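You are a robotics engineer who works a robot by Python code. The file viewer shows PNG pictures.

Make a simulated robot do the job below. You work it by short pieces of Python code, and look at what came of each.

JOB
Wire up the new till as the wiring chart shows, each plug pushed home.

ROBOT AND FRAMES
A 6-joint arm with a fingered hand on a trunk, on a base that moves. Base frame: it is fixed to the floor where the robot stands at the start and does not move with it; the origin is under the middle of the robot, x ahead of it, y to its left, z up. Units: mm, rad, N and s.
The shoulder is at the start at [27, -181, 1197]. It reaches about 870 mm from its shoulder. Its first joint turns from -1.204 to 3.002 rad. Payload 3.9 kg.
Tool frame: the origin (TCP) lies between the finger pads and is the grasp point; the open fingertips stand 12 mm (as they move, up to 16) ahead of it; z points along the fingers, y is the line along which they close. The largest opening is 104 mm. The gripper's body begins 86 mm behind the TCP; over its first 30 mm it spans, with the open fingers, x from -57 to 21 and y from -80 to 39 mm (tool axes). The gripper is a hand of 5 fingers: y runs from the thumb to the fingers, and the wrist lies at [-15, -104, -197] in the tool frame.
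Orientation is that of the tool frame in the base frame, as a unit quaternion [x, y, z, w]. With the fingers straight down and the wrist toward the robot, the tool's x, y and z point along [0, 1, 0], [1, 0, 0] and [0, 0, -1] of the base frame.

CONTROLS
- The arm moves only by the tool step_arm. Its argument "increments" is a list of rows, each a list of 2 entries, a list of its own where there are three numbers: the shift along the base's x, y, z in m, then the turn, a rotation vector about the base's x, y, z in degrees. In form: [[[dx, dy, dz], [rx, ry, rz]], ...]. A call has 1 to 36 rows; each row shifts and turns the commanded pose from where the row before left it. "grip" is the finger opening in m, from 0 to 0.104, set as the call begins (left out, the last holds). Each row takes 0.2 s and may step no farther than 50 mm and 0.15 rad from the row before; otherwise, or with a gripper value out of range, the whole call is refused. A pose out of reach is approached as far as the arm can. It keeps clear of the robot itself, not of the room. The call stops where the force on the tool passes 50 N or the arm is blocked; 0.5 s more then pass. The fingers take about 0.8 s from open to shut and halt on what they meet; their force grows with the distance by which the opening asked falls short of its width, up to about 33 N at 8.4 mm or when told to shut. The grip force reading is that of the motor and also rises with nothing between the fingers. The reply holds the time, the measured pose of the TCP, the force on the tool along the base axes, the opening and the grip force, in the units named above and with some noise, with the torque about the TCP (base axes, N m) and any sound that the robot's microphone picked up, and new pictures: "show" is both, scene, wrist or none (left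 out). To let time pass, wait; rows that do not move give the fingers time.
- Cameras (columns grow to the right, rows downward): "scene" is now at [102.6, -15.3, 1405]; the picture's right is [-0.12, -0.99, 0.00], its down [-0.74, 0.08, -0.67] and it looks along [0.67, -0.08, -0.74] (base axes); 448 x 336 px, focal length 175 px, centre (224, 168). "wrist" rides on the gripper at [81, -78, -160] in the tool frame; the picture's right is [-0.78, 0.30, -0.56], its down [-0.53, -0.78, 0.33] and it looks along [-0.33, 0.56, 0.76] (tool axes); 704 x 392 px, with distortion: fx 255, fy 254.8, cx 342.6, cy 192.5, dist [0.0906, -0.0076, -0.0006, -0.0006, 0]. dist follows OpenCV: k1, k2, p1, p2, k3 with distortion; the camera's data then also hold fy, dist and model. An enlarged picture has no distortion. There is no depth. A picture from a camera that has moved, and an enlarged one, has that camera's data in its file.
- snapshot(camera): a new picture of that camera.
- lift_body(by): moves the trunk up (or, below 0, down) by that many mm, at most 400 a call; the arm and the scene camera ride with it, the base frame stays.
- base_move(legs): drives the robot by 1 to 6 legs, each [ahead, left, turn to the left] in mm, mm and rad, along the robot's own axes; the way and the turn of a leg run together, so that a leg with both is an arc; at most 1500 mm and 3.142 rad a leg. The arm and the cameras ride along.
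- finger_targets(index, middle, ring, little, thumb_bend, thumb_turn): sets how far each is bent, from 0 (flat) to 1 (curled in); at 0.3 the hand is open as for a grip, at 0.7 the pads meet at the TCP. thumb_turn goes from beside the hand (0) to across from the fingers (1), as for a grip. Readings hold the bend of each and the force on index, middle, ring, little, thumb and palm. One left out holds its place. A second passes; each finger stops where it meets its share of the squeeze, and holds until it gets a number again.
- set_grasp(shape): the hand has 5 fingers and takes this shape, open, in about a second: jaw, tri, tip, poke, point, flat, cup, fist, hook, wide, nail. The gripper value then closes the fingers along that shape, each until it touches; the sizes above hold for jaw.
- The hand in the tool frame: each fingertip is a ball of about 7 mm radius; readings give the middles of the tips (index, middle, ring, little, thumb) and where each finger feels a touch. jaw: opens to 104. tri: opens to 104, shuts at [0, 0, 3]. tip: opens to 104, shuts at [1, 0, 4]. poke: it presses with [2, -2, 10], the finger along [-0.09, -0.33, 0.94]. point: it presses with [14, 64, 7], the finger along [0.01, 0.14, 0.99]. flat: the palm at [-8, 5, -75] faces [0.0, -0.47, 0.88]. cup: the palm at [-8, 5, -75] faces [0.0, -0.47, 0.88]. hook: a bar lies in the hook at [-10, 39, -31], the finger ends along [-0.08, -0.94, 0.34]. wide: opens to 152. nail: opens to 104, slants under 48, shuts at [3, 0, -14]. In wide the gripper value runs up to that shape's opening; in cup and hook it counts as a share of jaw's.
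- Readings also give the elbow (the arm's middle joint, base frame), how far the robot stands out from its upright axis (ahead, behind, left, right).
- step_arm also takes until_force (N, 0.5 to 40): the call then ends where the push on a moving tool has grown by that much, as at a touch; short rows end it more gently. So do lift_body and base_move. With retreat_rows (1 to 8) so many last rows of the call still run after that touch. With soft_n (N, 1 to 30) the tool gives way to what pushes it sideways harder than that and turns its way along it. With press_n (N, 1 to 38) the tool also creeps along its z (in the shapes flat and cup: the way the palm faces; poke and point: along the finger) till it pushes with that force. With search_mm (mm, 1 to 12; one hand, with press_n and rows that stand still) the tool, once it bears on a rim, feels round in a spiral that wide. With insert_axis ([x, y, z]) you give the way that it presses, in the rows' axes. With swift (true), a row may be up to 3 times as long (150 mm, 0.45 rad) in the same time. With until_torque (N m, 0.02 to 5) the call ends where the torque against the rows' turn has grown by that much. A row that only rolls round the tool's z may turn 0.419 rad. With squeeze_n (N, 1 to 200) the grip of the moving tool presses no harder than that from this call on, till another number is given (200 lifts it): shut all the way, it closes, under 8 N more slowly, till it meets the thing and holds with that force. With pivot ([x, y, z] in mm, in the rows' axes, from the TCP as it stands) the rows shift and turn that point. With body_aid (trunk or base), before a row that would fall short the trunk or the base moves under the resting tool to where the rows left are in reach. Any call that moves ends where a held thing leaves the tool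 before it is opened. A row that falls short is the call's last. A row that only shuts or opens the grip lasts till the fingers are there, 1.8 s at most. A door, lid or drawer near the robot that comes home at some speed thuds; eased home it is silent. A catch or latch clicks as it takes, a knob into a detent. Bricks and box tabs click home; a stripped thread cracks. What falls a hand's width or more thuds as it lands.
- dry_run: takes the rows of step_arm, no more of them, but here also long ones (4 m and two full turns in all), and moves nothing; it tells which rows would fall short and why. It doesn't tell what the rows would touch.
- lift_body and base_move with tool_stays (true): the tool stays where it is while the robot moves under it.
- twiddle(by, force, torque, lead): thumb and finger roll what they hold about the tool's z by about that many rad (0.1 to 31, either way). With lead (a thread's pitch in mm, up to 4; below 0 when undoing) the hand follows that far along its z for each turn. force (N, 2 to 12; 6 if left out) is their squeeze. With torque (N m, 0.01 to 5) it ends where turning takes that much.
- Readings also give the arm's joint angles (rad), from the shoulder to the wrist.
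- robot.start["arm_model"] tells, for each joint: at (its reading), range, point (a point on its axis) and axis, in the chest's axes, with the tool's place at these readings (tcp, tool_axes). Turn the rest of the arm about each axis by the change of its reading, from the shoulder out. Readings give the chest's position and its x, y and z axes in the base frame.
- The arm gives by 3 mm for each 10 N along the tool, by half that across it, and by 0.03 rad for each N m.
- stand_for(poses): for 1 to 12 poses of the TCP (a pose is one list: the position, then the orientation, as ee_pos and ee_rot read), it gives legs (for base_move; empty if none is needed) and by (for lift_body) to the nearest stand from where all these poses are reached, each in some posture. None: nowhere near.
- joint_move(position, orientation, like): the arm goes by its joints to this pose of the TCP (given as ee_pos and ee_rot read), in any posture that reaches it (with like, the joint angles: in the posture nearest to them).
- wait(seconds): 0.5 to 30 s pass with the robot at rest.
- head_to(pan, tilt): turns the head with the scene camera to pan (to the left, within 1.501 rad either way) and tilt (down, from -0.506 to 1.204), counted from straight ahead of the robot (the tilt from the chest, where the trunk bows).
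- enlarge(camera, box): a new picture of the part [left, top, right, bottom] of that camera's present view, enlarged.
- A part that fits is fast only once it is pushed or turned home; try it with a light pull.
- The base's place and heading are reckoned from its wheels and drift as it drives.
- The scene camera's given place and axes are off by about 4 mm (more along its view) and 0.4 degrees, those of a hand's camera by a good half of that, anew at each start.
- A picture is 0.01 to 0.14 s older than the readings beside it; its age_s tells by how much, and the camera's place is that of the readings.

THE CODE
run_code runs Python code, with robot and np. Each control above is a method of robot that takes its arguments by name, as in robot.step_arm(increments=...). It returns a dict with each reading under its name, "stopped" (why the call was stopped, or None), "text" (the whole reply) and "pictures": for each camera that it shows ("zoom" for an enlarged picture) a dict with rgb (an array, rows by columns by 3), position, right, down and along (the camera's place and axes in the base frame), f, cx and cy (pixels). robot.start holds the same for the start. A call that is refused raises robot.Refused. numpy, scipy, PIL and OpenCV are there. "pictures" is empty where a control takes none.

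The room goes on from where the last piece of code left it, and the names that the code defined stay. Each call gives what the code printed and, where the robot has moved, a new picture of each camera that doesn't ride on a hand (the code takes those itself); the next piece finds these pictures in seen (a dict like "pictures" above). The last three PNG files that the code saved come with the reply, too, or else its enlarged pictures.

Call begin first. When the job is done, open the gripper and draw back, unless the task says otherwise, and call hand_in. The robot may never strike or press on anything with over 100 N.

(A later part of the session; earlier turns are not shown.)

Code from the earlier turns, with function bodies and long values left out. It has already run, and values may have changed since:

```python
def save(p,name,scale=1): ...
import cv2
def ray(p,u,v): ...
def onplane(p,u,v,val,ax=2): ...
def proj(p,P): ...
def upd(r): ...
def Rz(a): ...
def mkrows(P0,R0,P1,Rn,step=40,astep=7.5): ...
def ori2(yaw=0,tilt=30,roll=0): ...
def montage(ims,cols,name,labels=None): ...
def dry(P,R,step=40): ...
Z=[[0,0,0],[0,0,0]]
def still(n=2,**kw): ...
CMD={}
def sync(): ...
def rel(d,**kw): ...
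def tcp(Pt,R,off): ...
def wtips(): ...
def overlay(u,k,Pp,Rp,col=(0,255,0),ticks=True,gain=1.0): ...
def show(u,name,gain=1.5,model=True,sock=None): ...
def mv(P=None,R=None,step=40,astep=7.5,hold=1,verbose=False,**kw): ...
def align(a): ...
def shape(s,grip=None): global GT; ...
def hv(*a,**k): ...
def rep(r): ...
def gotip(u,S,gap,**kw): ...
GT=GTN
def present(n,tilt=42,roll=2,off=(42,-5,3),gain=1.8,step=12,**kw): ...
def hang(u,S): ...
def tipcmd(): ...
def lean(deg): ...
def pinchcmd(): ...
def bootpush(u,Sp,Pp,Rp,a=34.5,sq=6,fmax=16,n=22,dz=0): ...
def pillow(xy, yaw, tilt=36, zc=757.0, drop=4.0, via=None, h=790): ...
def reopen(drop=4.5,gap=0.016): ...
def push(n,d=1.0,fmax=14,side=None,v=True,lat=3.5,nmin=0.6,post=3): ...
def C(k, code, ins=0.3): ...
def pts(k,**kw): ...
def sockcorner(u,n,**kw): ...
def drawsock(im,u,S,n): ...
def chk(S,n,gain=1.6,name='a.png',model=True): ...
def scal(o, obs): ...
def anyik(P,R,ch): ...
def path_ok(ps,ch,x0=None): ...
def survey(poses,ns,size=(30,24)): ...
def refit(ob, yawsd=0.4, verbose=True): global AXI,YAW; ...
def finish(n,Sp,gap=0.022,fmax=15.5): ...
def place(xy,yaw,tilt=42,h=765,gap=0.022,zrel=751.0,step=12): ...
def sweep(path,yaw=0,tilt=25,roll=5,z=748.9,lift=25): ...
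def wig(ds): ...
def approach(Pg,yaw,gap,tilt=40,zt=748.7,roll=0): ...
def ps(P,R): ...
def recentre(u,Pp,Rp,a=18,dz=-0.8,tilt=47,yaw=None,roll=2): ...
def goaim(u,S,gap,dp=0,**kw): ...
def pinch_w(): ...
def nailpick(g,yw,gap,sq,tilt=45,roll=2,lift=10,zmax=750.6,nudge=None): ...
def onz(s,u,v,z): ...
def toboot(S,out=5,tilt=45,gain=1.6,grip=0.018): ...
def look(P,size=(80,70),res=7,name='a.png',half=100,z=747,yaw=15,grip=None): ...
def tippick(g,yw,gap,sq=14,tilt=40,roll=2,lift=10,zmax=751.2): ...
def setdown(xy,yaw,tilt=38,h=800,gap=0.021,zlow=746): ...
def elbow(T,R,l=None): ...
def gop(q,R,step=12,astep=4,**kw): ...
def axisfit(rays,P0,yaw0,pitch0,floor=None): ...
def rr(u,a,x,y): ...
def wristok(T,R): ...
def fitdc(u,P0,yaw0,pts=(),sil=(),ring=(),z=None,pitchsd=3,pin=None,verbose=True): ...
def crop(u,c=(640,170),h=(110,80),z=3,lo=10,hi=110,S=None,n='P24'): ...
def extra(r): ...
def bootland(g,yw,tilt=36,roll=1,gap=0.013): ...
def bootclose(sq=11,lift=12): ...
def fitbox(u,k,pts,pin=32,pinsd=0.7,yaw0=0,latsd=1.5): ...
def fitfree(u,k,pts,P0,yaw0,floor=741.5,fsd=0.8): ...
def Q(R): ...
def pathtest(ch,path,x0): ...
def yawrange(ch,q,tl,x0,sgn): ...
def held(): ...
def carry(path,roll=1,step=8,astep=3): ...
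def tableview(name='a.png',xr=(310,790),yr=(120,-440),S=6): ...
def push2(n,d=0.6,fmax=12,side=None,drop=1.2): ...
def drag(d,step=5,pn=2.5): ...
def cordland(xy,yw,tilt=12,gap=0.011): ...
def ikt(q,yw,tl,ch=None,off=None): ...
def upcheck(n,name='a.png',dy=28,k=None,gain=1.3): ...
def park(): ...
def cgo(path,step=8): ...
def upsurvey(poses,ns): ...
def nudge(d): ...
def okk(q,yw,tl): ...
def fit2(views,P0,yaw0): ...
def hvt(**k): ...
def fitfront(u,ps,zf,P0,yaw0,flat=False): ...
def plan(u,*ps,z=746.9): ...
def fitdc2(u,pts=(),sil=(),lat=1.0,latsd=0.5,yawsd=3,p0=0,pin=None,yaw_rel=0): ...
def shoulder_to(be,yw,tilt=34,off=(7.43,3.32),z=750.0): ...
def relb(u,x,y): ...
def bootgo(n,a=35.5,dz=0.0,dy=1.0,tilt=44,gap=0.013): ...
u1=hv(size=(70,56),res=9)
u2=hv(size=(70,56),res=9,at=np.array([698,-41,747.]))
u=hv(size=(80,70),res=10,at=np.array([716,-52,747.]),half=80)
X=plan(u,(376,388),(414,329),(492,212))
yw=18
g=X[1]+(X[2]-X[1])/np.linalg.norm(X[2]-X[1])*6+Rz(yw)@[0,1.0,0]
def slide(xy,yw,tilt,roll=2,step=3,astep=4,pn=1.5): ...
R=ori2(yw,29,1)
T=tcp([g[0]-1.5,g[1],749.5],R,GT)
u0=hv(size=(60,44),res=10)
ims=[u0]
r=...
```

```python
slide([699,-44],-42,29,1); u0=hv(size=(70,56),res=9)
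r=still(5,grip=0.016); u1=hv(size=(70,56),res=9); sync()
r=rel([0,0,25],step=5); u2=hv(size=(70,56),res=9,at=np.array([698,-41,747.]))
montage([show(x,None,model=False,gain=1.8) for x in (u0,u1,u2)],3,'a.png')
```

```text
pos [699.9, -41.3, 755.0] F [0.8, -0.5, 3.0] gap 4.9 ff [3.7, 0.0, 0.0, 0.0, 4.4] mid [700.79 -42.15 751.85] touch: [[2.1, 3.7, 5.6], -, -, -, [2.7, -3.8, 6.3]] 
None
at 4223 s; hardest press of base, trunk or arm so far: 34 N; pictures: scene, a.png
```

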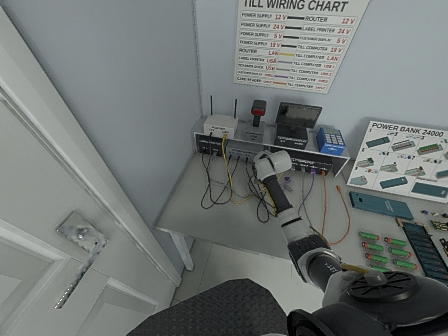

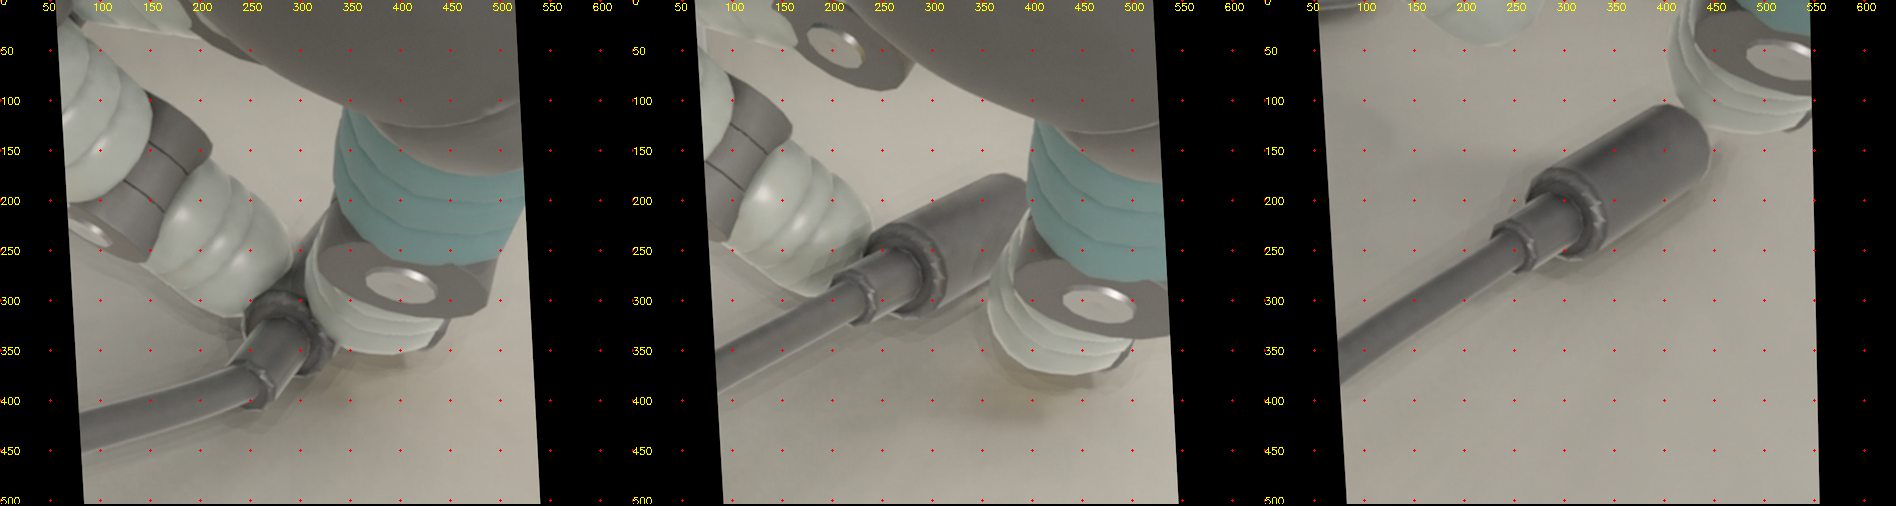

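```python
X=plan(u2,(249,245),(302,212),(406,147))
yw=np.degrees(np.arctan2(*(X[2]-X[0])[1::-1])); g=X[0]+Rz(yw)@[7.4,3.3,0]; print(yw,g)
for nm,o in (('thumb knuckle',(3,-40)),('index ball',(0,14)),('mid kn',(8,30)),('ring kn',(20,30)),('little kn',(35,30))): print(nm,(g+Rz(yw)@[o[0],o[1],0]).round())
mv(tcp([690,-45,815],CMD['R'],GT),step=10); shape('nail',0.03)
pw=look([700,-45],size=(130,110),res=6,yaw=0,half=120)
```

```text
[[700.9, -34.1, 746.9], [705.5, -41.2, 746.9], [715.3, -56.0, 746.9]] yaw -56.5 len 26.3
-56.499152317588546 [707.69 -38.49 746.9 ]
thumb knuckle [676. -63. 747.]
index ball [719. -31. 747.]
mid kn [737. -29. 747.]
ring kn [744. -39. 747.]
little kn [752. -51. 747.]
at 4230 s; hardest press of base, trunk or arm so far: 34 N; pictures: scene, a.png
```

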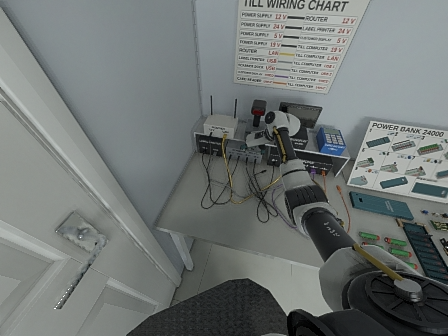

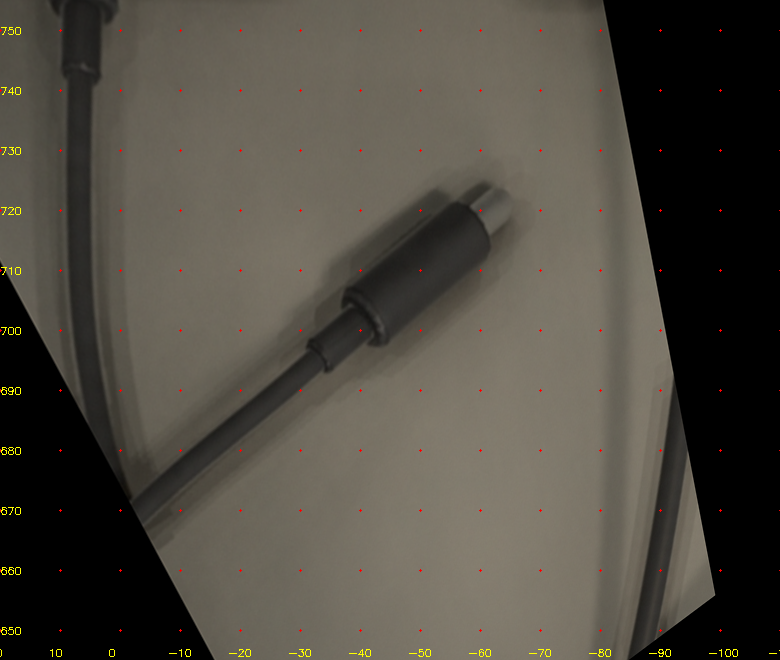

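```python
R=ori2(-50,34,1); g=np.array([703,-38.,749.5]); T=tcp(g,R,GT); print(dry(T+[-25,0,60],R),elbow(T,R),wristok(T,R))
r=mv(T+[-30,0,70],R,step=20,astep=6,grip=0.013); r=mv(T+[-8,0,30],R,step=5,until_force=2); rep(r); r=mv(T+[0,0,18],R,step=3,until_force=2); rep(r)
u=hv(size=(130,100),res=7,at=g+[10,-5,0],half=110); show(u,'a.png',model=False,gain=1.8); tableview('b.png',xr=(600,800),yr=(80,-160))
```

```text
every row is in reach (1.22, 907) (np.True_, array([566., -39., 909.]), 197)
pos [701.2, -46.1, 768.7] F [0.8, -0.3, -0.5] gap 13.1 ff [0.0, 0.0, 0.0, 0.0, 0.1] mid [693.8  -38.87 778.93]  
pos [710.7, -45.7, 755.9] F [0.5, 0.2, 0.3] gap 13.1 ff [0.0, 0.1, 0.0, 0.1, 0.0] mid [703.3  -38.47 766.13]
at 4237 s; hardest press of base, trunk or arm so far: 34 N; pictures: scene, a.png, b.png
```

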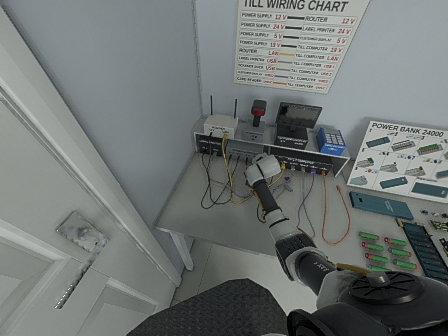

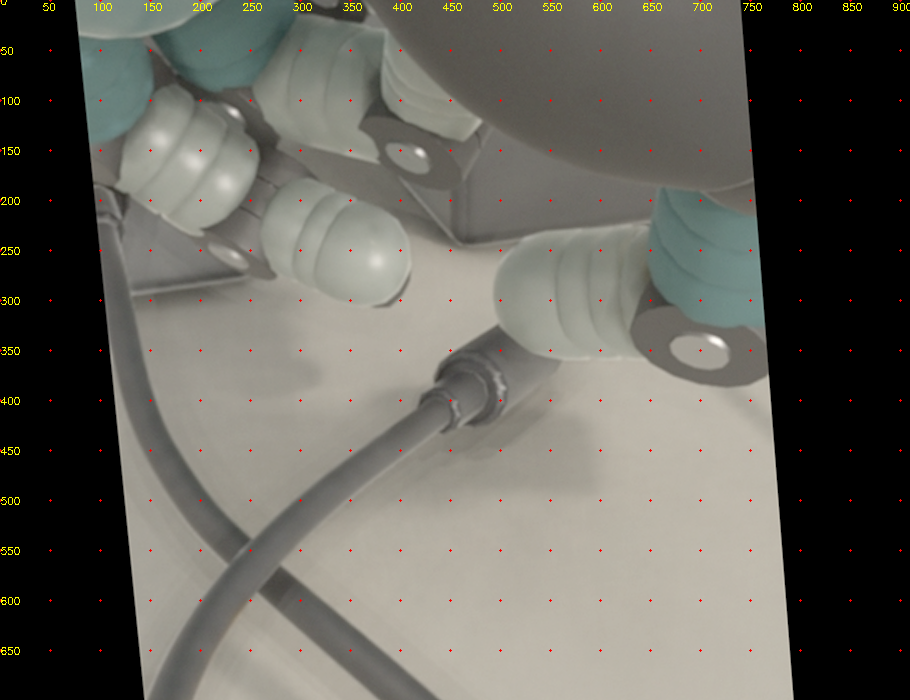

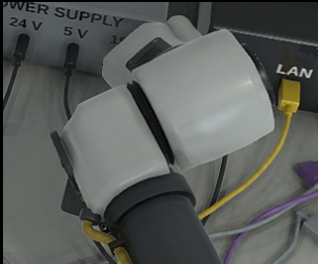

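```python
rel([-15,0,45],step=8); shape('tip',0.018)
R=ori2(-50,36,1); mv(tcp([690,-22,785],R,GT),R,step=8); uA=hv(size=(70,56),res=10,at=np.array([707,-46,748.]))
R=ori2(0,22,1); mv(tcp([712,10,815],R,GT),R,step=12,astep=6); uB=hv(size=(70,56),res=10,at=np.array([707,-46,748.]))
montage([show(x,None,model=False,gain=1.9) for x in (uA,uB)],2,'a.png')
```

```text
at 4247 s; hardest press of base, trunk or arm so far: 34 N; pictures: scene, a.png
```

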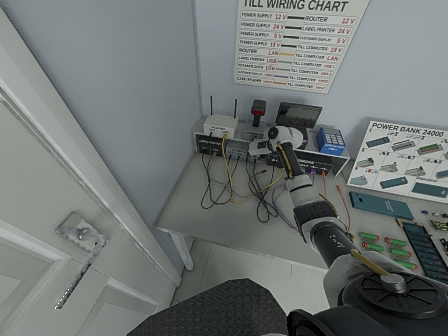

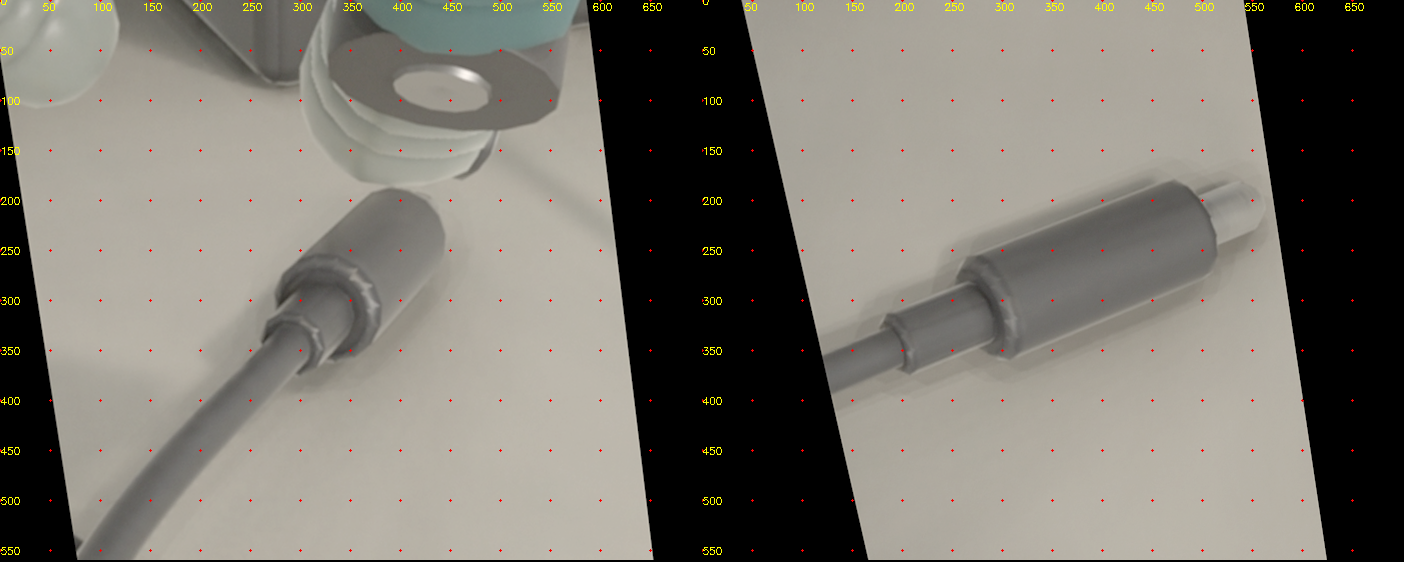

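```python
def axisdir(views):
    ns=[]
    for uu,(p,q) in views:
        a=ray(uu,*p)[1]; b=ray(uu,*q)[1]; n=np.cross(a,b); ns.append(n/np.linalg.norm(n))
    d=np.cross(ns[0],ns[1]); d/=np.linalg.norm(d)
    a=onplane(views[0][0],*views[0][1][0],747); b=onplane(views[0][0],*views[0][1][1],747)
    if d@(b-a)<0: d=-d
    print('yaw',np.degrees(np.arctan2(d[1],d[0])).round(1),'pitch',np.degrees(np.arcsin(d[2])).round(1),'angle between planes',np.degrees(np.arccos(abs(ns[0]@ns[1]))).round()); return d
d=axisdir([(uA,((293,345),(398,234))),(uB,((197,343),(540,205)))])
d=axisdir([(uA,((328,307),(398,234))),(uB,((287,308),(490,227)))])
XA=plan(uA,(293,345),(328,307),(398,234)); XB=plan(uB,(197,343),(287,308),(490,227))
```

```text
yaw -47.8 pitch -7.5 angle between planes 4.0
yaw -47.8 pitch -7.9 angle between planes 4.0
[[700.2, -36.4, 746.9], [704.9, -42.5, 746.9], [714.5, -55.6, 746.9]] yaw -53.4 len 23.9
[[697.3, -32.6, 746.9], [703.1, -40.4, 746.9], [717.0, -58.7, 746.9]] yaw -53.0 len 32.7
at 4247 s; hardest press of base, trunk or arm so far: 34 N; pictures: none, as the robot has not moved
```

```python
Pa,Ra=fitfront(uA,[(-36,293,345),(-26,328,307),(-2.0,398,234)],746.9,np.array([716,-58,747.]),-52)
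Pb,Rb=fitfront(uB,[(-36,197,343),(-26,287,308),(-1.3,490,227)],746.9,np.array([716,-58,747.]),-52)
print(Pa-Ra[:,0]*22,Pb-Rb[:,0]*22)
montage([overlay(uA,'dc',Pa,Ra,gain=1.9),overlay(uB,'dc',Pb,Rb,gain=1.9)],2,'a.png')
```

```text
[715.4 -56.7 746.9 -45.1 -11.2] [ 0.1 -0.3 -0.2  0.4  0.1 -0.1  0.  -0.4]
[717.7 -59.7 746.9 -46.5 -10. ] [ 0.2  0.  -0.2 -0.   0.1 -0.   0.  -0.3]
[700.14 -41.42 751.17] [702.81 -43.93 750.72]
at 4247 s; hardest press of base, trunk or arm so far: 34 N; pictures: a.png
```

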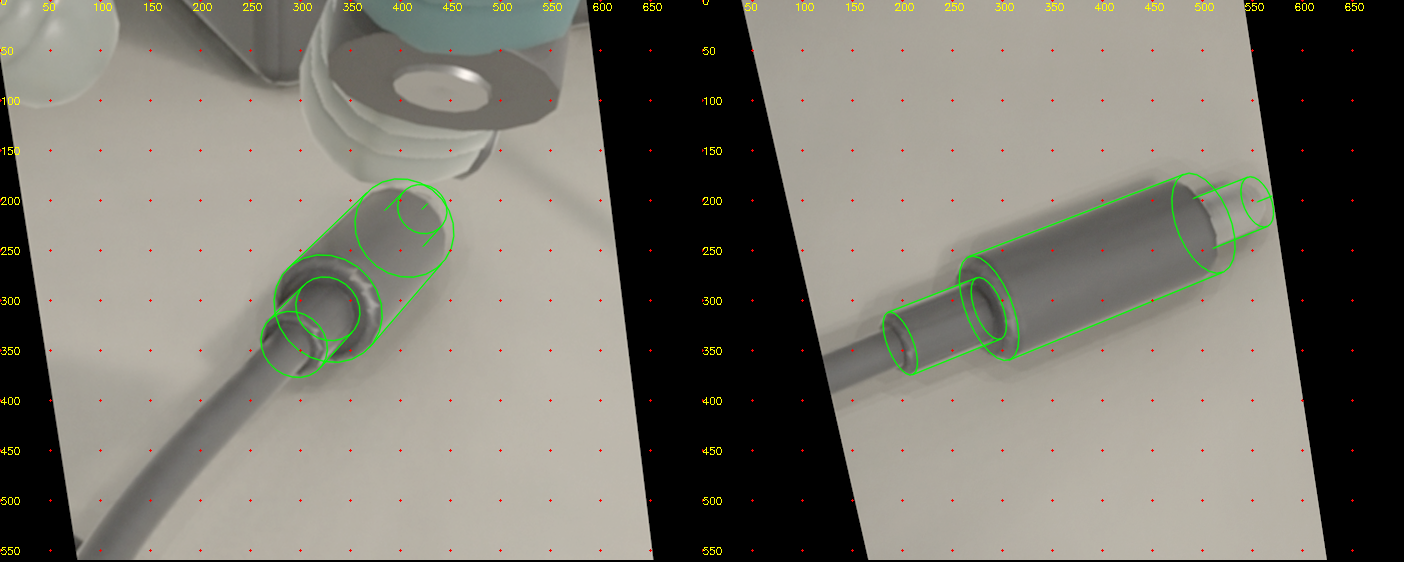

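```python
g=Pa-Ra[:,0]*21.5+Rz(-46)@[0,1.0,0]; R=ori2(-46,30,1); T=tcp([g[0],g[1],749.5],R,GT)
r=mv(T+[-10,0,55],R,step=15,astep=6,grip=0.018); r=mv(T+[0,0,18],R,step=6); r=mv(T+[0,0,18],R)
r=mv(T+[0,0,-4],R,step=2,until_force=2); rep(r); zl=pinch_w()[2]; print(wtips())
r=rel([0,0,1.8],step=1); rep(r); u0=hv(size=(60,44),res=14); show(u0,'a.png',model=False,gain=1.8)
```

```text
pos [700.5, -39.8, 753.5] F [0.1, -0.2, 0.1] gap 18.7 ff [0.1, 0.1, 0.0, 0.0, 0.7] mid [701.31 -41.94 750.71] touch: [-, -, -, -, [3.0, -19.7, 11.7]] ["stopped in row 12: the force on the tool changed by as much as was asked; the commanded pose now lies on the row's line, as far along as the tool got"]
(array([713.74, -30.55, 750.38]), array([688.88, -53.34, 751.05]))
pos [700.9, -39.4, 753.8] F [-0.4, 0.2, -0.1] gap 18.8 ff [0.0, 0.1, 0.0, 0.0, 0.0] mid [701.71 -41.54 751.01]
at 4255 s; hardest press of base, trunk or arm so far: 34 N; pictures: scene, a.png
```

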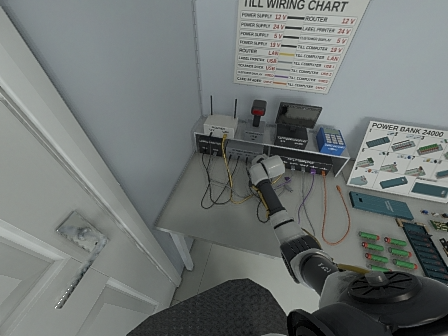

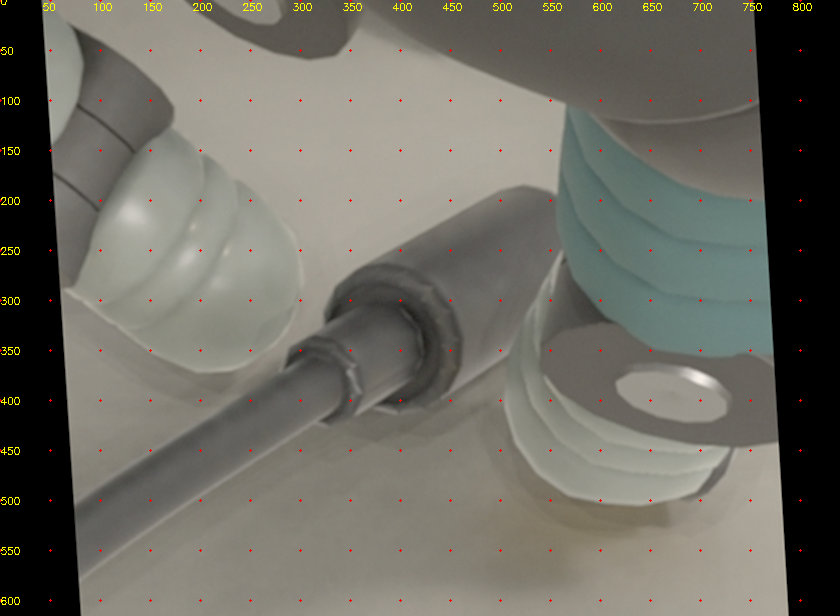

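```python
for zf in (746.9,748.0):
    Pa,Ra=fitfront(u0,[(-36,323,381),(-26,393,337),(-2.0,520,249)],zf,np.array([716,-58,747.]),-48); P,R=u0['tool']; print('pinch in plug',Ra.T@(P+R@u0['mid']-Pa))
save(dict(rgb=overlay(u0,'dc',Pa,Ra,gain=1.8)),'a.png')
```

```text
[717.  -57.1 746.9 -43.3 -11.6] [ 0.5 -0.1 -0.7  0.1  0.2 -0.   0.  -0.4]
pinch in plug [-22.48   0.47   0.25]
[715.1 -56.4 748.  -43.  -11.9] [ 0.5 -0.1 -0.7  0.1  0.2 -0.   0.  -0.4]
pinch in plug [-20.44   1.32  -0.55]
at 4255 s; hardest press of base, trunk or arm so far: 34 N; pictures: a.png
```

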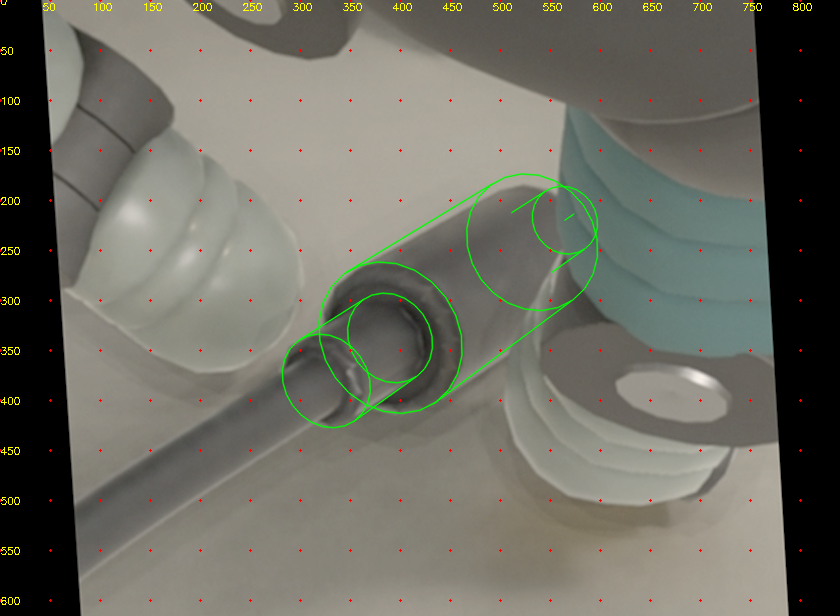

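```python
r=still(8,grip=0.0,squeeze_n=8); rep(r); u1=hv(size=(60,44),res=10)
r=rel([0,0,10],step=2.5); rep(r); u2=hv(size=(60,44),res=10)
r=still(5,squeeze_n=14); r=upd(robot.wait(seconds=4)); rep(r); u3=hv(size=(60,44),res=10)
montage([show(x,None,model=False,gain=1.8) for x in (u1,u2,u3)],3,'a.png')
```

```text
pos [700.9, -39.2, 753.8] F [-0.05, 0.06, -0.11] gap 6.7 ff [7.7, 0.0, 0.0, 0.1, 7.7] mid [701.33 -40.35 750.52] touch: [[1.5, 4.9, 3.6], -, -, -, [-0.2, -4.5, 3.6]] 
pos [700.7, -40.3, 765.4] F [-0.3, 0.6, -0.3] gap 6.7 ff [7.8, 0.0, 0.0, 0.0, 7.7] mid [701.41 -41.18 762.53] touch: [[2.5, 6.6, 4.0], -, -, -, [0.7, -5.0, 2.6]] 
pos [700.7, -40.2, 765.3] F [-0.05, 0.02, -0.06] gap 0.2 ff [0.1, 0.0, 0.0, 0.0, 0.0] mid [701.62 -40.78 761.76]
at 4266 s; hardest press of base, trunk or arm so far: 34 N; pictures: scene, a.png
```

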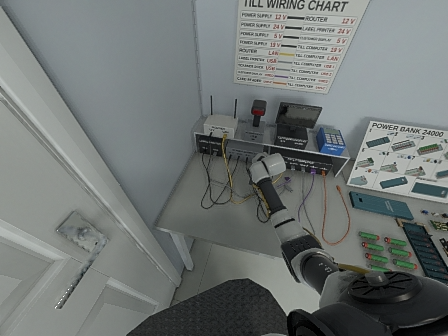

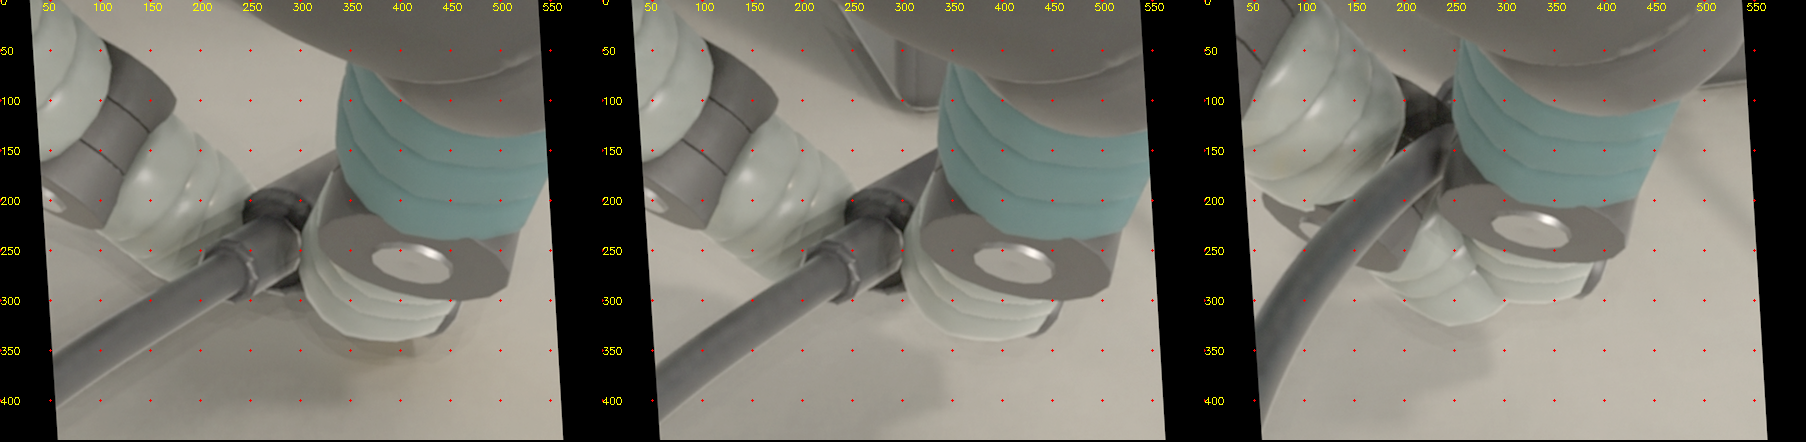

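```python
r=rel([0,0,-14],step=2,until_force=2); rep(r); u1=hv(size=(80,70),res=8)
r=still(4,grip=0.006); r=still(4,grip=0.012); r=still(5,grip=0.018); rep(r); u2=hv(size=(80,70),res=8)
montage([show(x,None,model=False,gain=1.8) for x in (u1,u2)],2,'a.png')
```

```text
pos [701.1, -39.0, 753.7] F [0.0, -0.2, 1.2] gap 0.2 ff [0.0, 0.0, 0.0, 0.1, 0.0] mid [702.02 -39.58 750.16]  ["stopped in row 7: the force on the tool changed by as much as was asked; the commanded pose now lies on the row's line, as far along as the tool got"]
pos [701.2, -39.3, 753.6] F [-0.06, -0.03, -0.04] gap 16.7 ff [0.0, 0.0, 0.0, 0.1, 0.2] mid [702.28 -40.72 750.81]
at 4273 s; hardest press of base, trunk or arm so far: 34 N; pictures: scene, a.png
```

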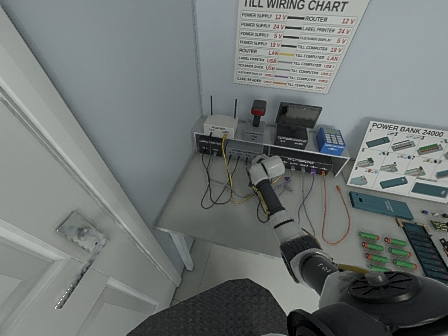

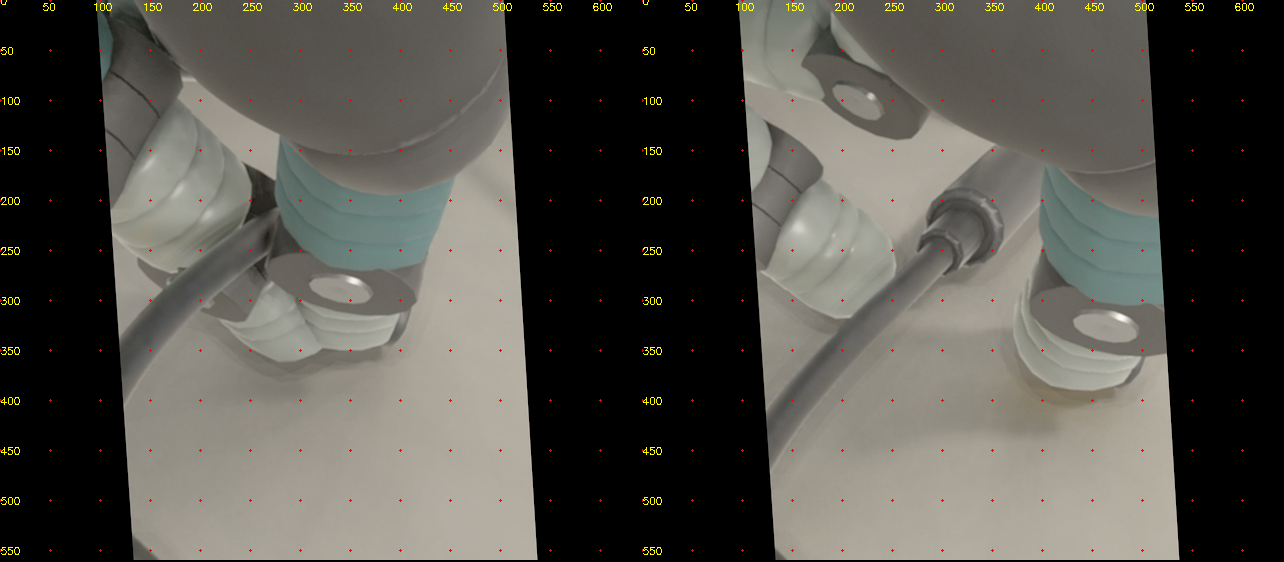

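```python
r=rel([3,-2,24],step=6); uA=hv(size=(70,56),res=12,at=np.array([716,-52,748.])); show(uA,'a.png',model=False,gain=1.9)
```

```text
at 4276 s; hardest press of base, trunk or arm so far: 34 N; pictures: scene, a.png
```

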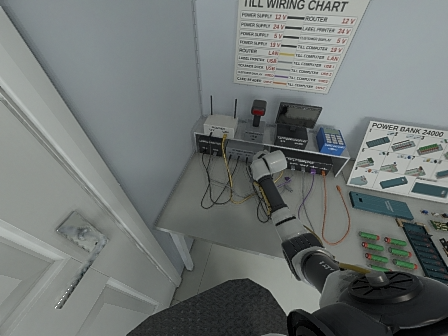

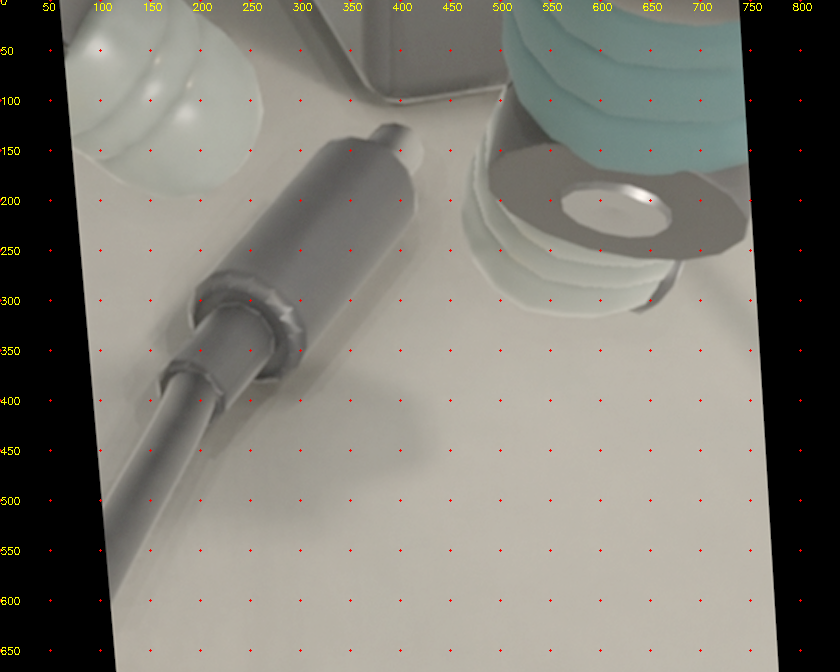

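```python
Pa,Ra=fitfront(uA,[(-36,193,395),(-26,247,327),(-2.0,360,192),(6.5,396,149)],747.5,np.array([730,-58,747.]),-42); print(Pa-Ra[:,0]*22)
save(dict(rgb=overlay(uA,'dc',Pa,Ra,gain=1.8)),'a.png')
```

```text
[741.5 -56.2 747.5 -41.9  -0.4] [ 0.1 -0.4 -0.1  0.5 -0.   0.   0.  -0.1  0.  -0. ]
[725.12 -41.46 747.66]
at 4276 s; hardest press of base, trunk or arm so far: 34 N; pictures: a.png
```

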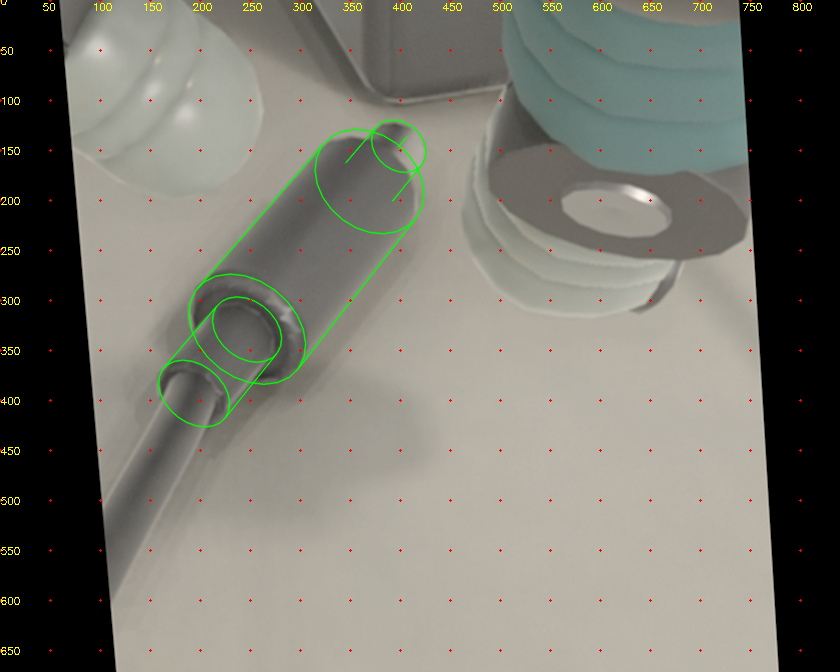

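```python
g=Pa-Ra[:,0]*33+Rz(-30)@[0,1.0,0]; print(g)
R=ori2(-30,38,1); T=tcp([g[0]-1,g[1],749.5],R,GT); print(dry(T,R))
r=mv(T+[-8,0,30],R,step=5,astep=3,grip=0.014); r=mv(T+[0,0,16],R,step=3,until_force=2); rep(r)
r=mv(T+[0,0,-4],R,step=2,until_force=2); rep(r); u0=hv(size=(60,44),res=10); ims=[u0]
if pinch_w()[2]<751.8:
    r=still(3,press_n=2.5,insert_axis=[0,0,-1]); rep(r)
    r=still(7,grip=0.0,squeeze_n=6,press_n=2,insert_axis=[0,0,-1]); rep(r); ims.append(hv(size=(60,44),res=10)); sync()
    if held():
        slide([686,-33],-45,34,1); ims.append(hv(size=(60,44),res=10))
montage([show(x,None,model=False,gain=1.8) for x in ims],3,'a.png')
```

```text
[717.44 -33.25 747.75]
every row is in reach
pos [713.0, -31.6, 767.7] F [1.1, -0.1, 0.3] gap 15.4 ff [0.1, 0.0, 0.0, 0.0, 0.0] mid [714.42 -32.99 764.25]  
pos [715.4, -31.4, 754.3] F [-0.5, -0.2, 1.8] gap 12.5 ff [0.6, 0.1, 0.1, 0.0, 0.0] mid [717.74 -32.57 750.69] touch: [[1.5, 11.7, 9.4], -, -, -, -] ["stopped in row 9: the force on the tool changed by as much as was asked; the commanded pose now lies on the row's line, as far along as the tool got"]
pos [714.2, -32.0, 751.5] F [-0.25, -0.43, 1.13] gap 13.2 ff [0.0, 0.1, 0.1, 0.0, 0.0] mid [716.17 -33.12 748.26]  
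pos [713.9, -32.1, 751.3] F [0.11, 0.13, 1.76] gap 0.0 ff [0.6, 0.0, 0.0, 0.0, 0.3] mid [714.65 -35.4  747.15] touch: [[4.1, 7.5, 11.9], -, -, -, -]
at 4289 s; hardest press of base, trunk or arm so far: 34 N; pictures: scene, a.png
```

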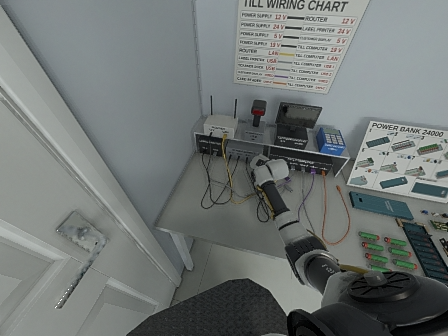

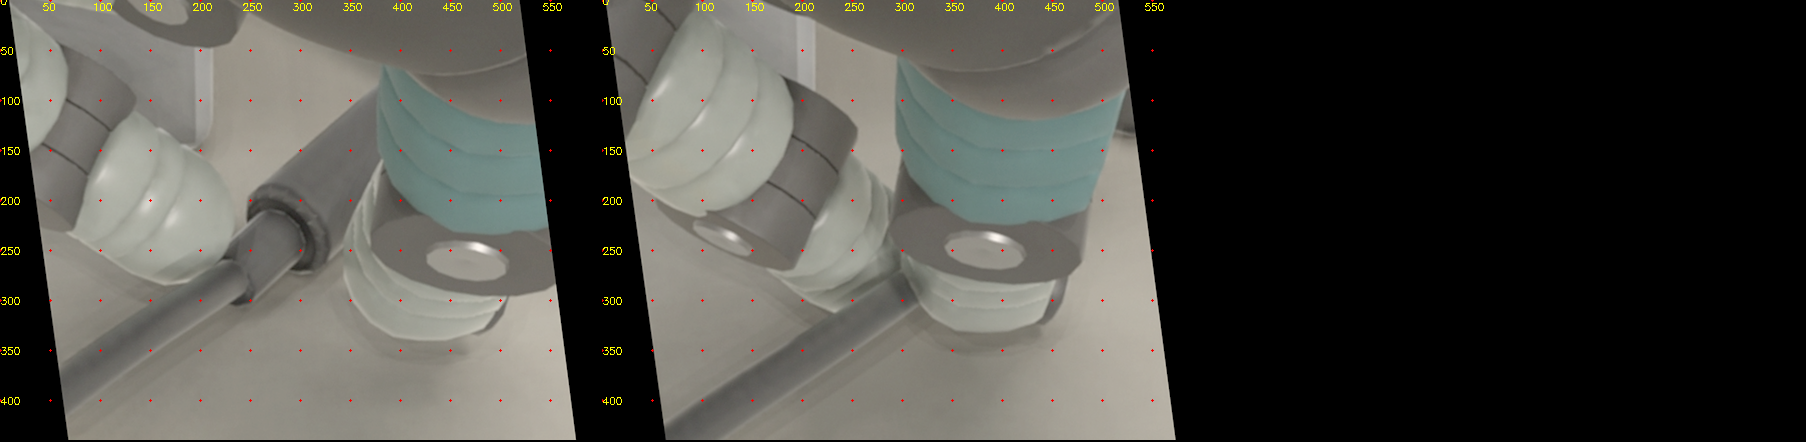

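```python
r=rel([0,0,4],step=2); R=ori2(-44,34,1); r=mv(tcp([684,-27,753],R,GT),R,step=3,astep=2); rep(r); u0=hv(size=(70,56),res=9)
r=still(5,grip=0.016); u1=hv(size=(70,56),res=9)
r=rel([8,-6,24],step=5); uA=hv(size=(70,56),res=12,at=np.array([705,-44,748.]))
montage([show(x,None,model=False,gain=1.8) for x in (u0,u1)],2,'b.png'); show(uA,'a.png',model=False,gain=1.9)
```

```text
pos [684.1, -24.6, 755.7] F [-0.3, -1.5, 0.8] gap 0.0 ff [0.0, 0.0, 0.0, 0.0, 0.0] mid [683.03 -28.31 751.94]
at 4299 s; hardest press of base, trunk or arm so far: 34 N; pictures: scene, b.png, a.png
```

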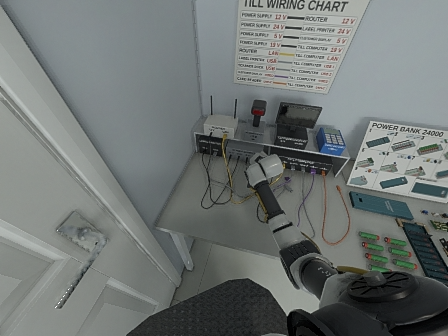

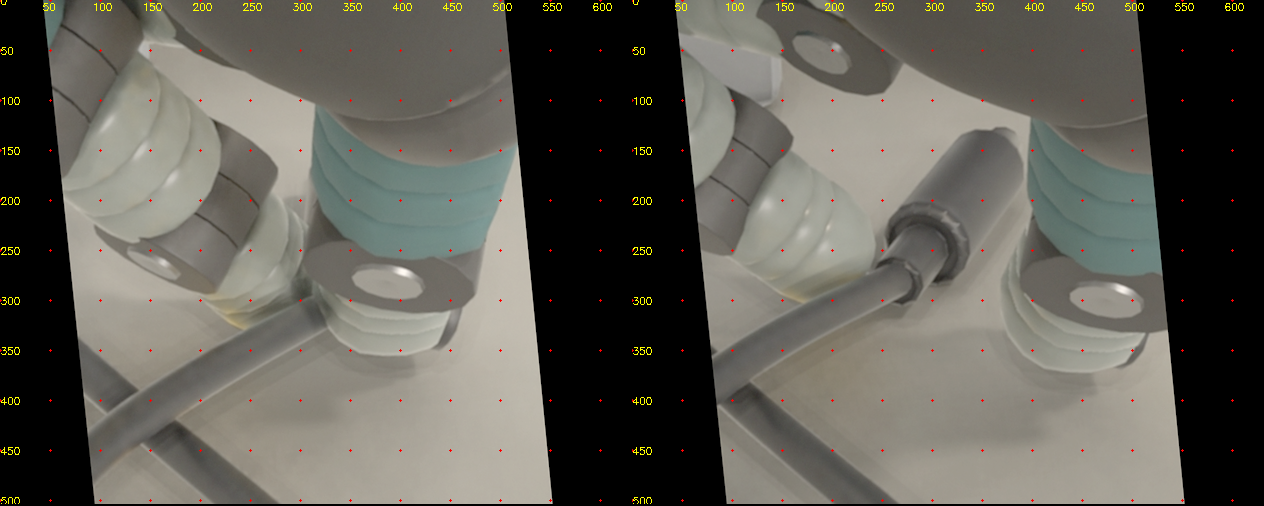

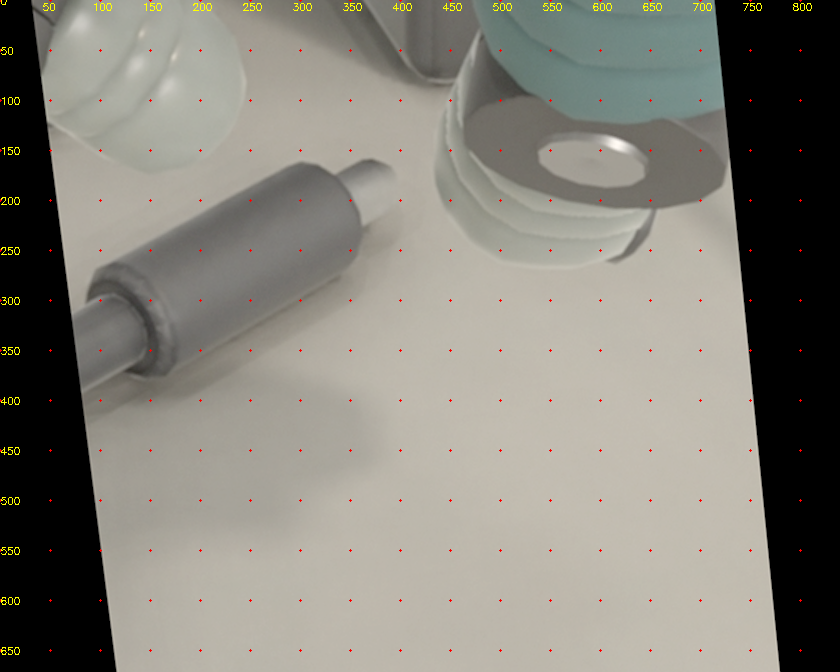

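```python
r=rel([0,12,8],step=5); uA=hv(size=(90,70),res=10,at=np.array([708,-26,748.]),half=90); show(uA,'a.png',model=False,gain=1.9)
```

```text
at 4302 s; hardest press of base, trunk or arm so far: 34 N; pictures: scene, a.png
```

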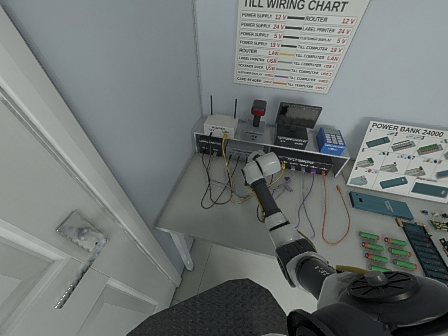

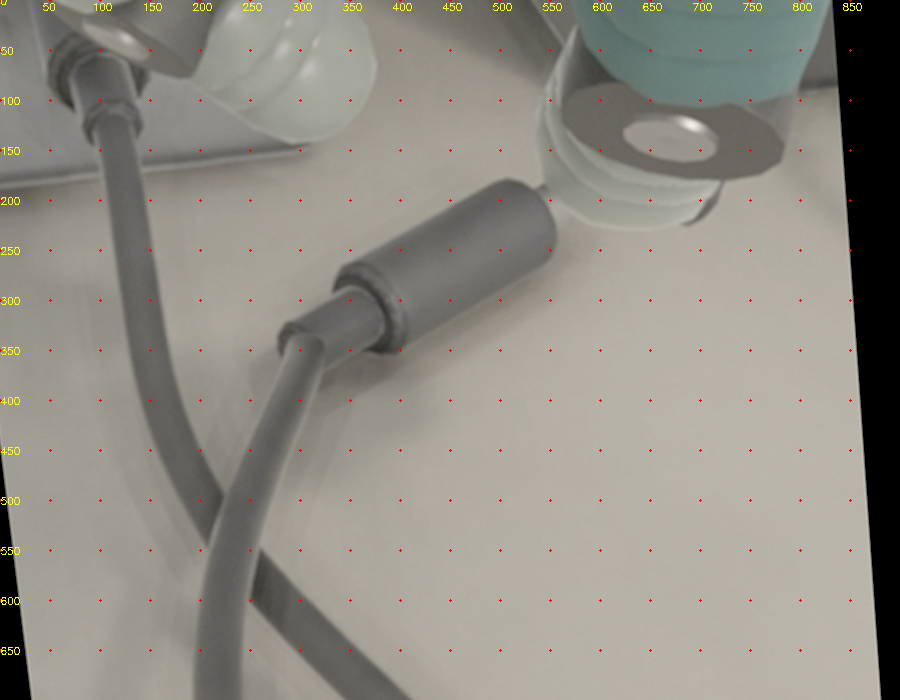

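```python
Pa,Ra=fitfront(uA,[(-36,302,348),(-26,369,308),(-1.6,520,222)],747.5,np.array([720,-45,747.]),-62); print(Pa-Ra[:,0]*22, Pa-Ra[:,0]*36)
save(dict(rgb=overlay(uA,'dc',Pa,Ra,gain=1.8)),'a.png')
```

```text
[731.9 -42.3 747.5 -57.5  -0.8] [-0.1 -0.1  0.1  0.2 -0.  -0.1 -0.  -0. ]
[720.08 -23.73 747.81] [712.56 -11.93 748.01]
at 4302 s; hardest press of base, trunk or arm so far: 34 N; pictures: a.png
```

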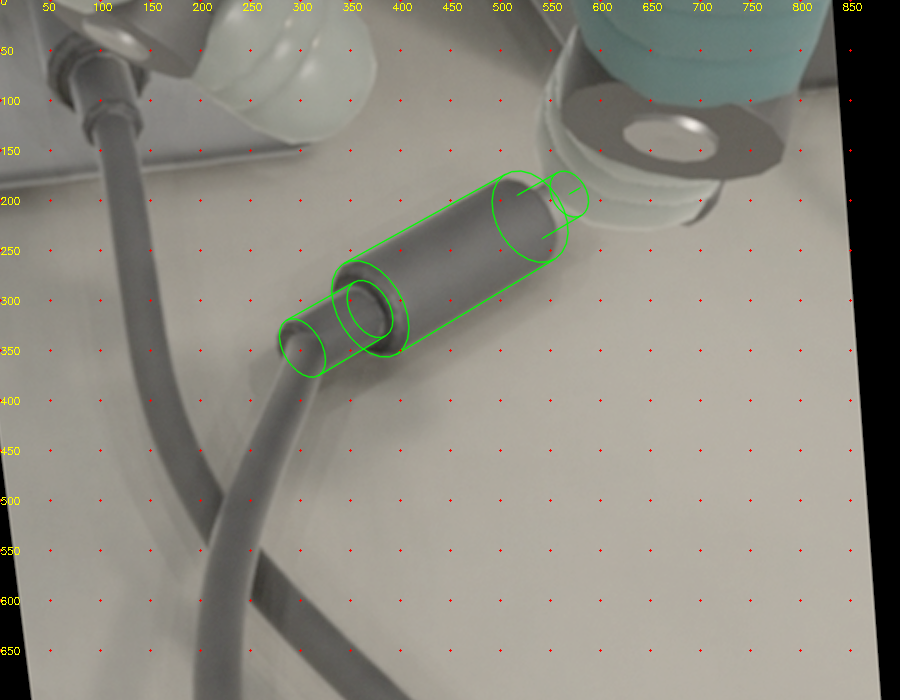

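```python
R=ori2(-12,30,1); mv(tcp([695,-5,790],R,GT),R,step=8,astep=5,grip=0.012); uB=hv(size=(90,70),res=10,at=np.array([700,-14,750.]),half=90)
im=show(uB,None,model=False,gain=1.9)
for (x,y),col in (((290,390),(255,0,255)),((255,470),(0,255,255)),((232,550),(0,255,0))):
    for z in (746,750,754,758,762):
        X=onplane(uA,x,y,z); c=proj(uB,X)[0]; cv2.circle(im,(int(c[0]),int(c[1])),3,col,-1); cv2.putText(im,str(z),(int(c[0])+4,int(c[1])),0,0.35,col,1)
    print([onplane(uA,x,y,z).round(1).tolist() for z in (750,754,758)])
save(dict(rgb=im),'a.png')
```

```text
[[702.6, -8.4, 750.0], [696.8, -7.2, 754.0], [691.0, -6.0, 758.0]]
[[690.9, -2.4, 750.0], [685.5, -1.4, 754.0], [680.0, -0.3, 758.0]]
[[679.9, 2.1, 750.0], [674.9, 3.0, 754.0], [669.8, 3.9, 758.0]]
at 4304 s; hardest press of base, trunk or arm so far: 34 N; pictures: scene, a.png
```

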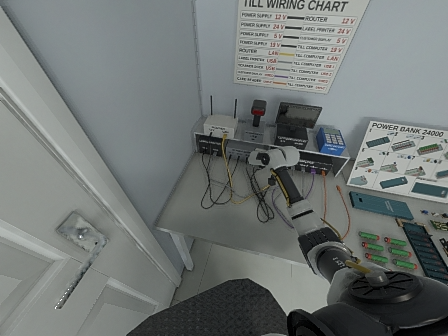

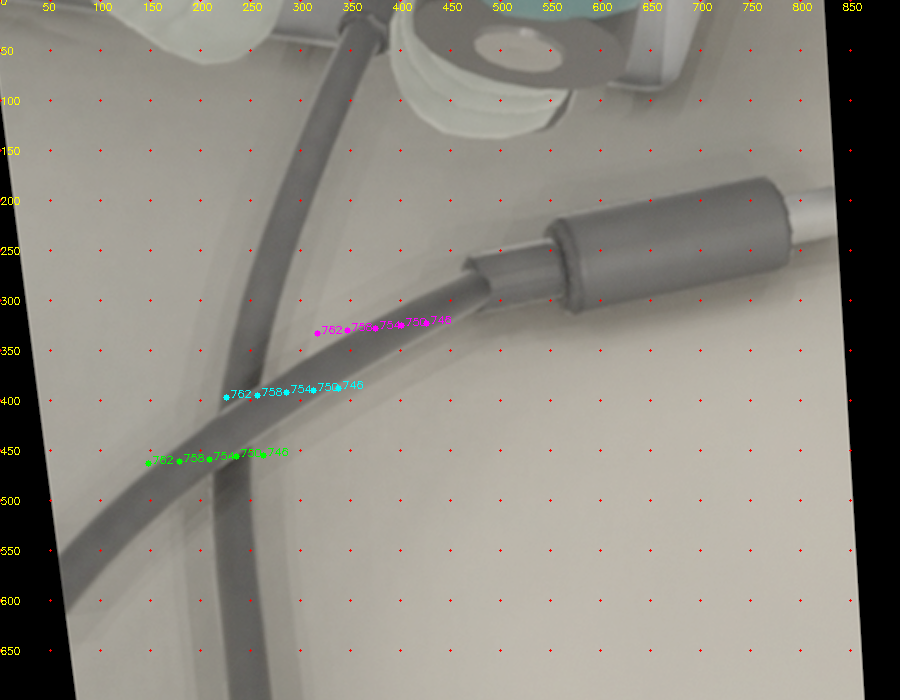

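```python
R=ori2(-18,30,1); T=tcp([699,-14,751.5],R,GT)
r=mv(T+[0,0,24],R,step=5,grip=0.011); r=mv(T,R,step=2.5,until_force=2); rep(r); u0=hv(size=(70,56),res=9)
r=still(7,grip=0.0,squeeze_n=5); rep(r); u1=hv(size=(70,56),res=9)
montage([show(x,None,model=False,gain=1.8) for x in (u0,u1)],2,'a.png')
```

```text
pos [697.5, -12.4, 756.7] F [1.0, 0.2, 1.5] gap 8.6 ff [0.1, 0.1, 0.0, 0.0, 0.0] mid [699.45 -13.34 753.43]  ["stopped in row 10: the force on the tool changed by as much as was asked; the commanded pose now lies on the row's line, as far along as the tool got"]
pos [697.5, -12.4, 756.4] F [0.25, -0.15, 0.57] gap 0.2 ff [0.1, 0.0, 0.0, 0.0, 0.1] mid [699.4  -12.85 753.08]
at 4312 s; hardest press of base, trunk or arm so far: 34 N; pictures: scene, a.png
```

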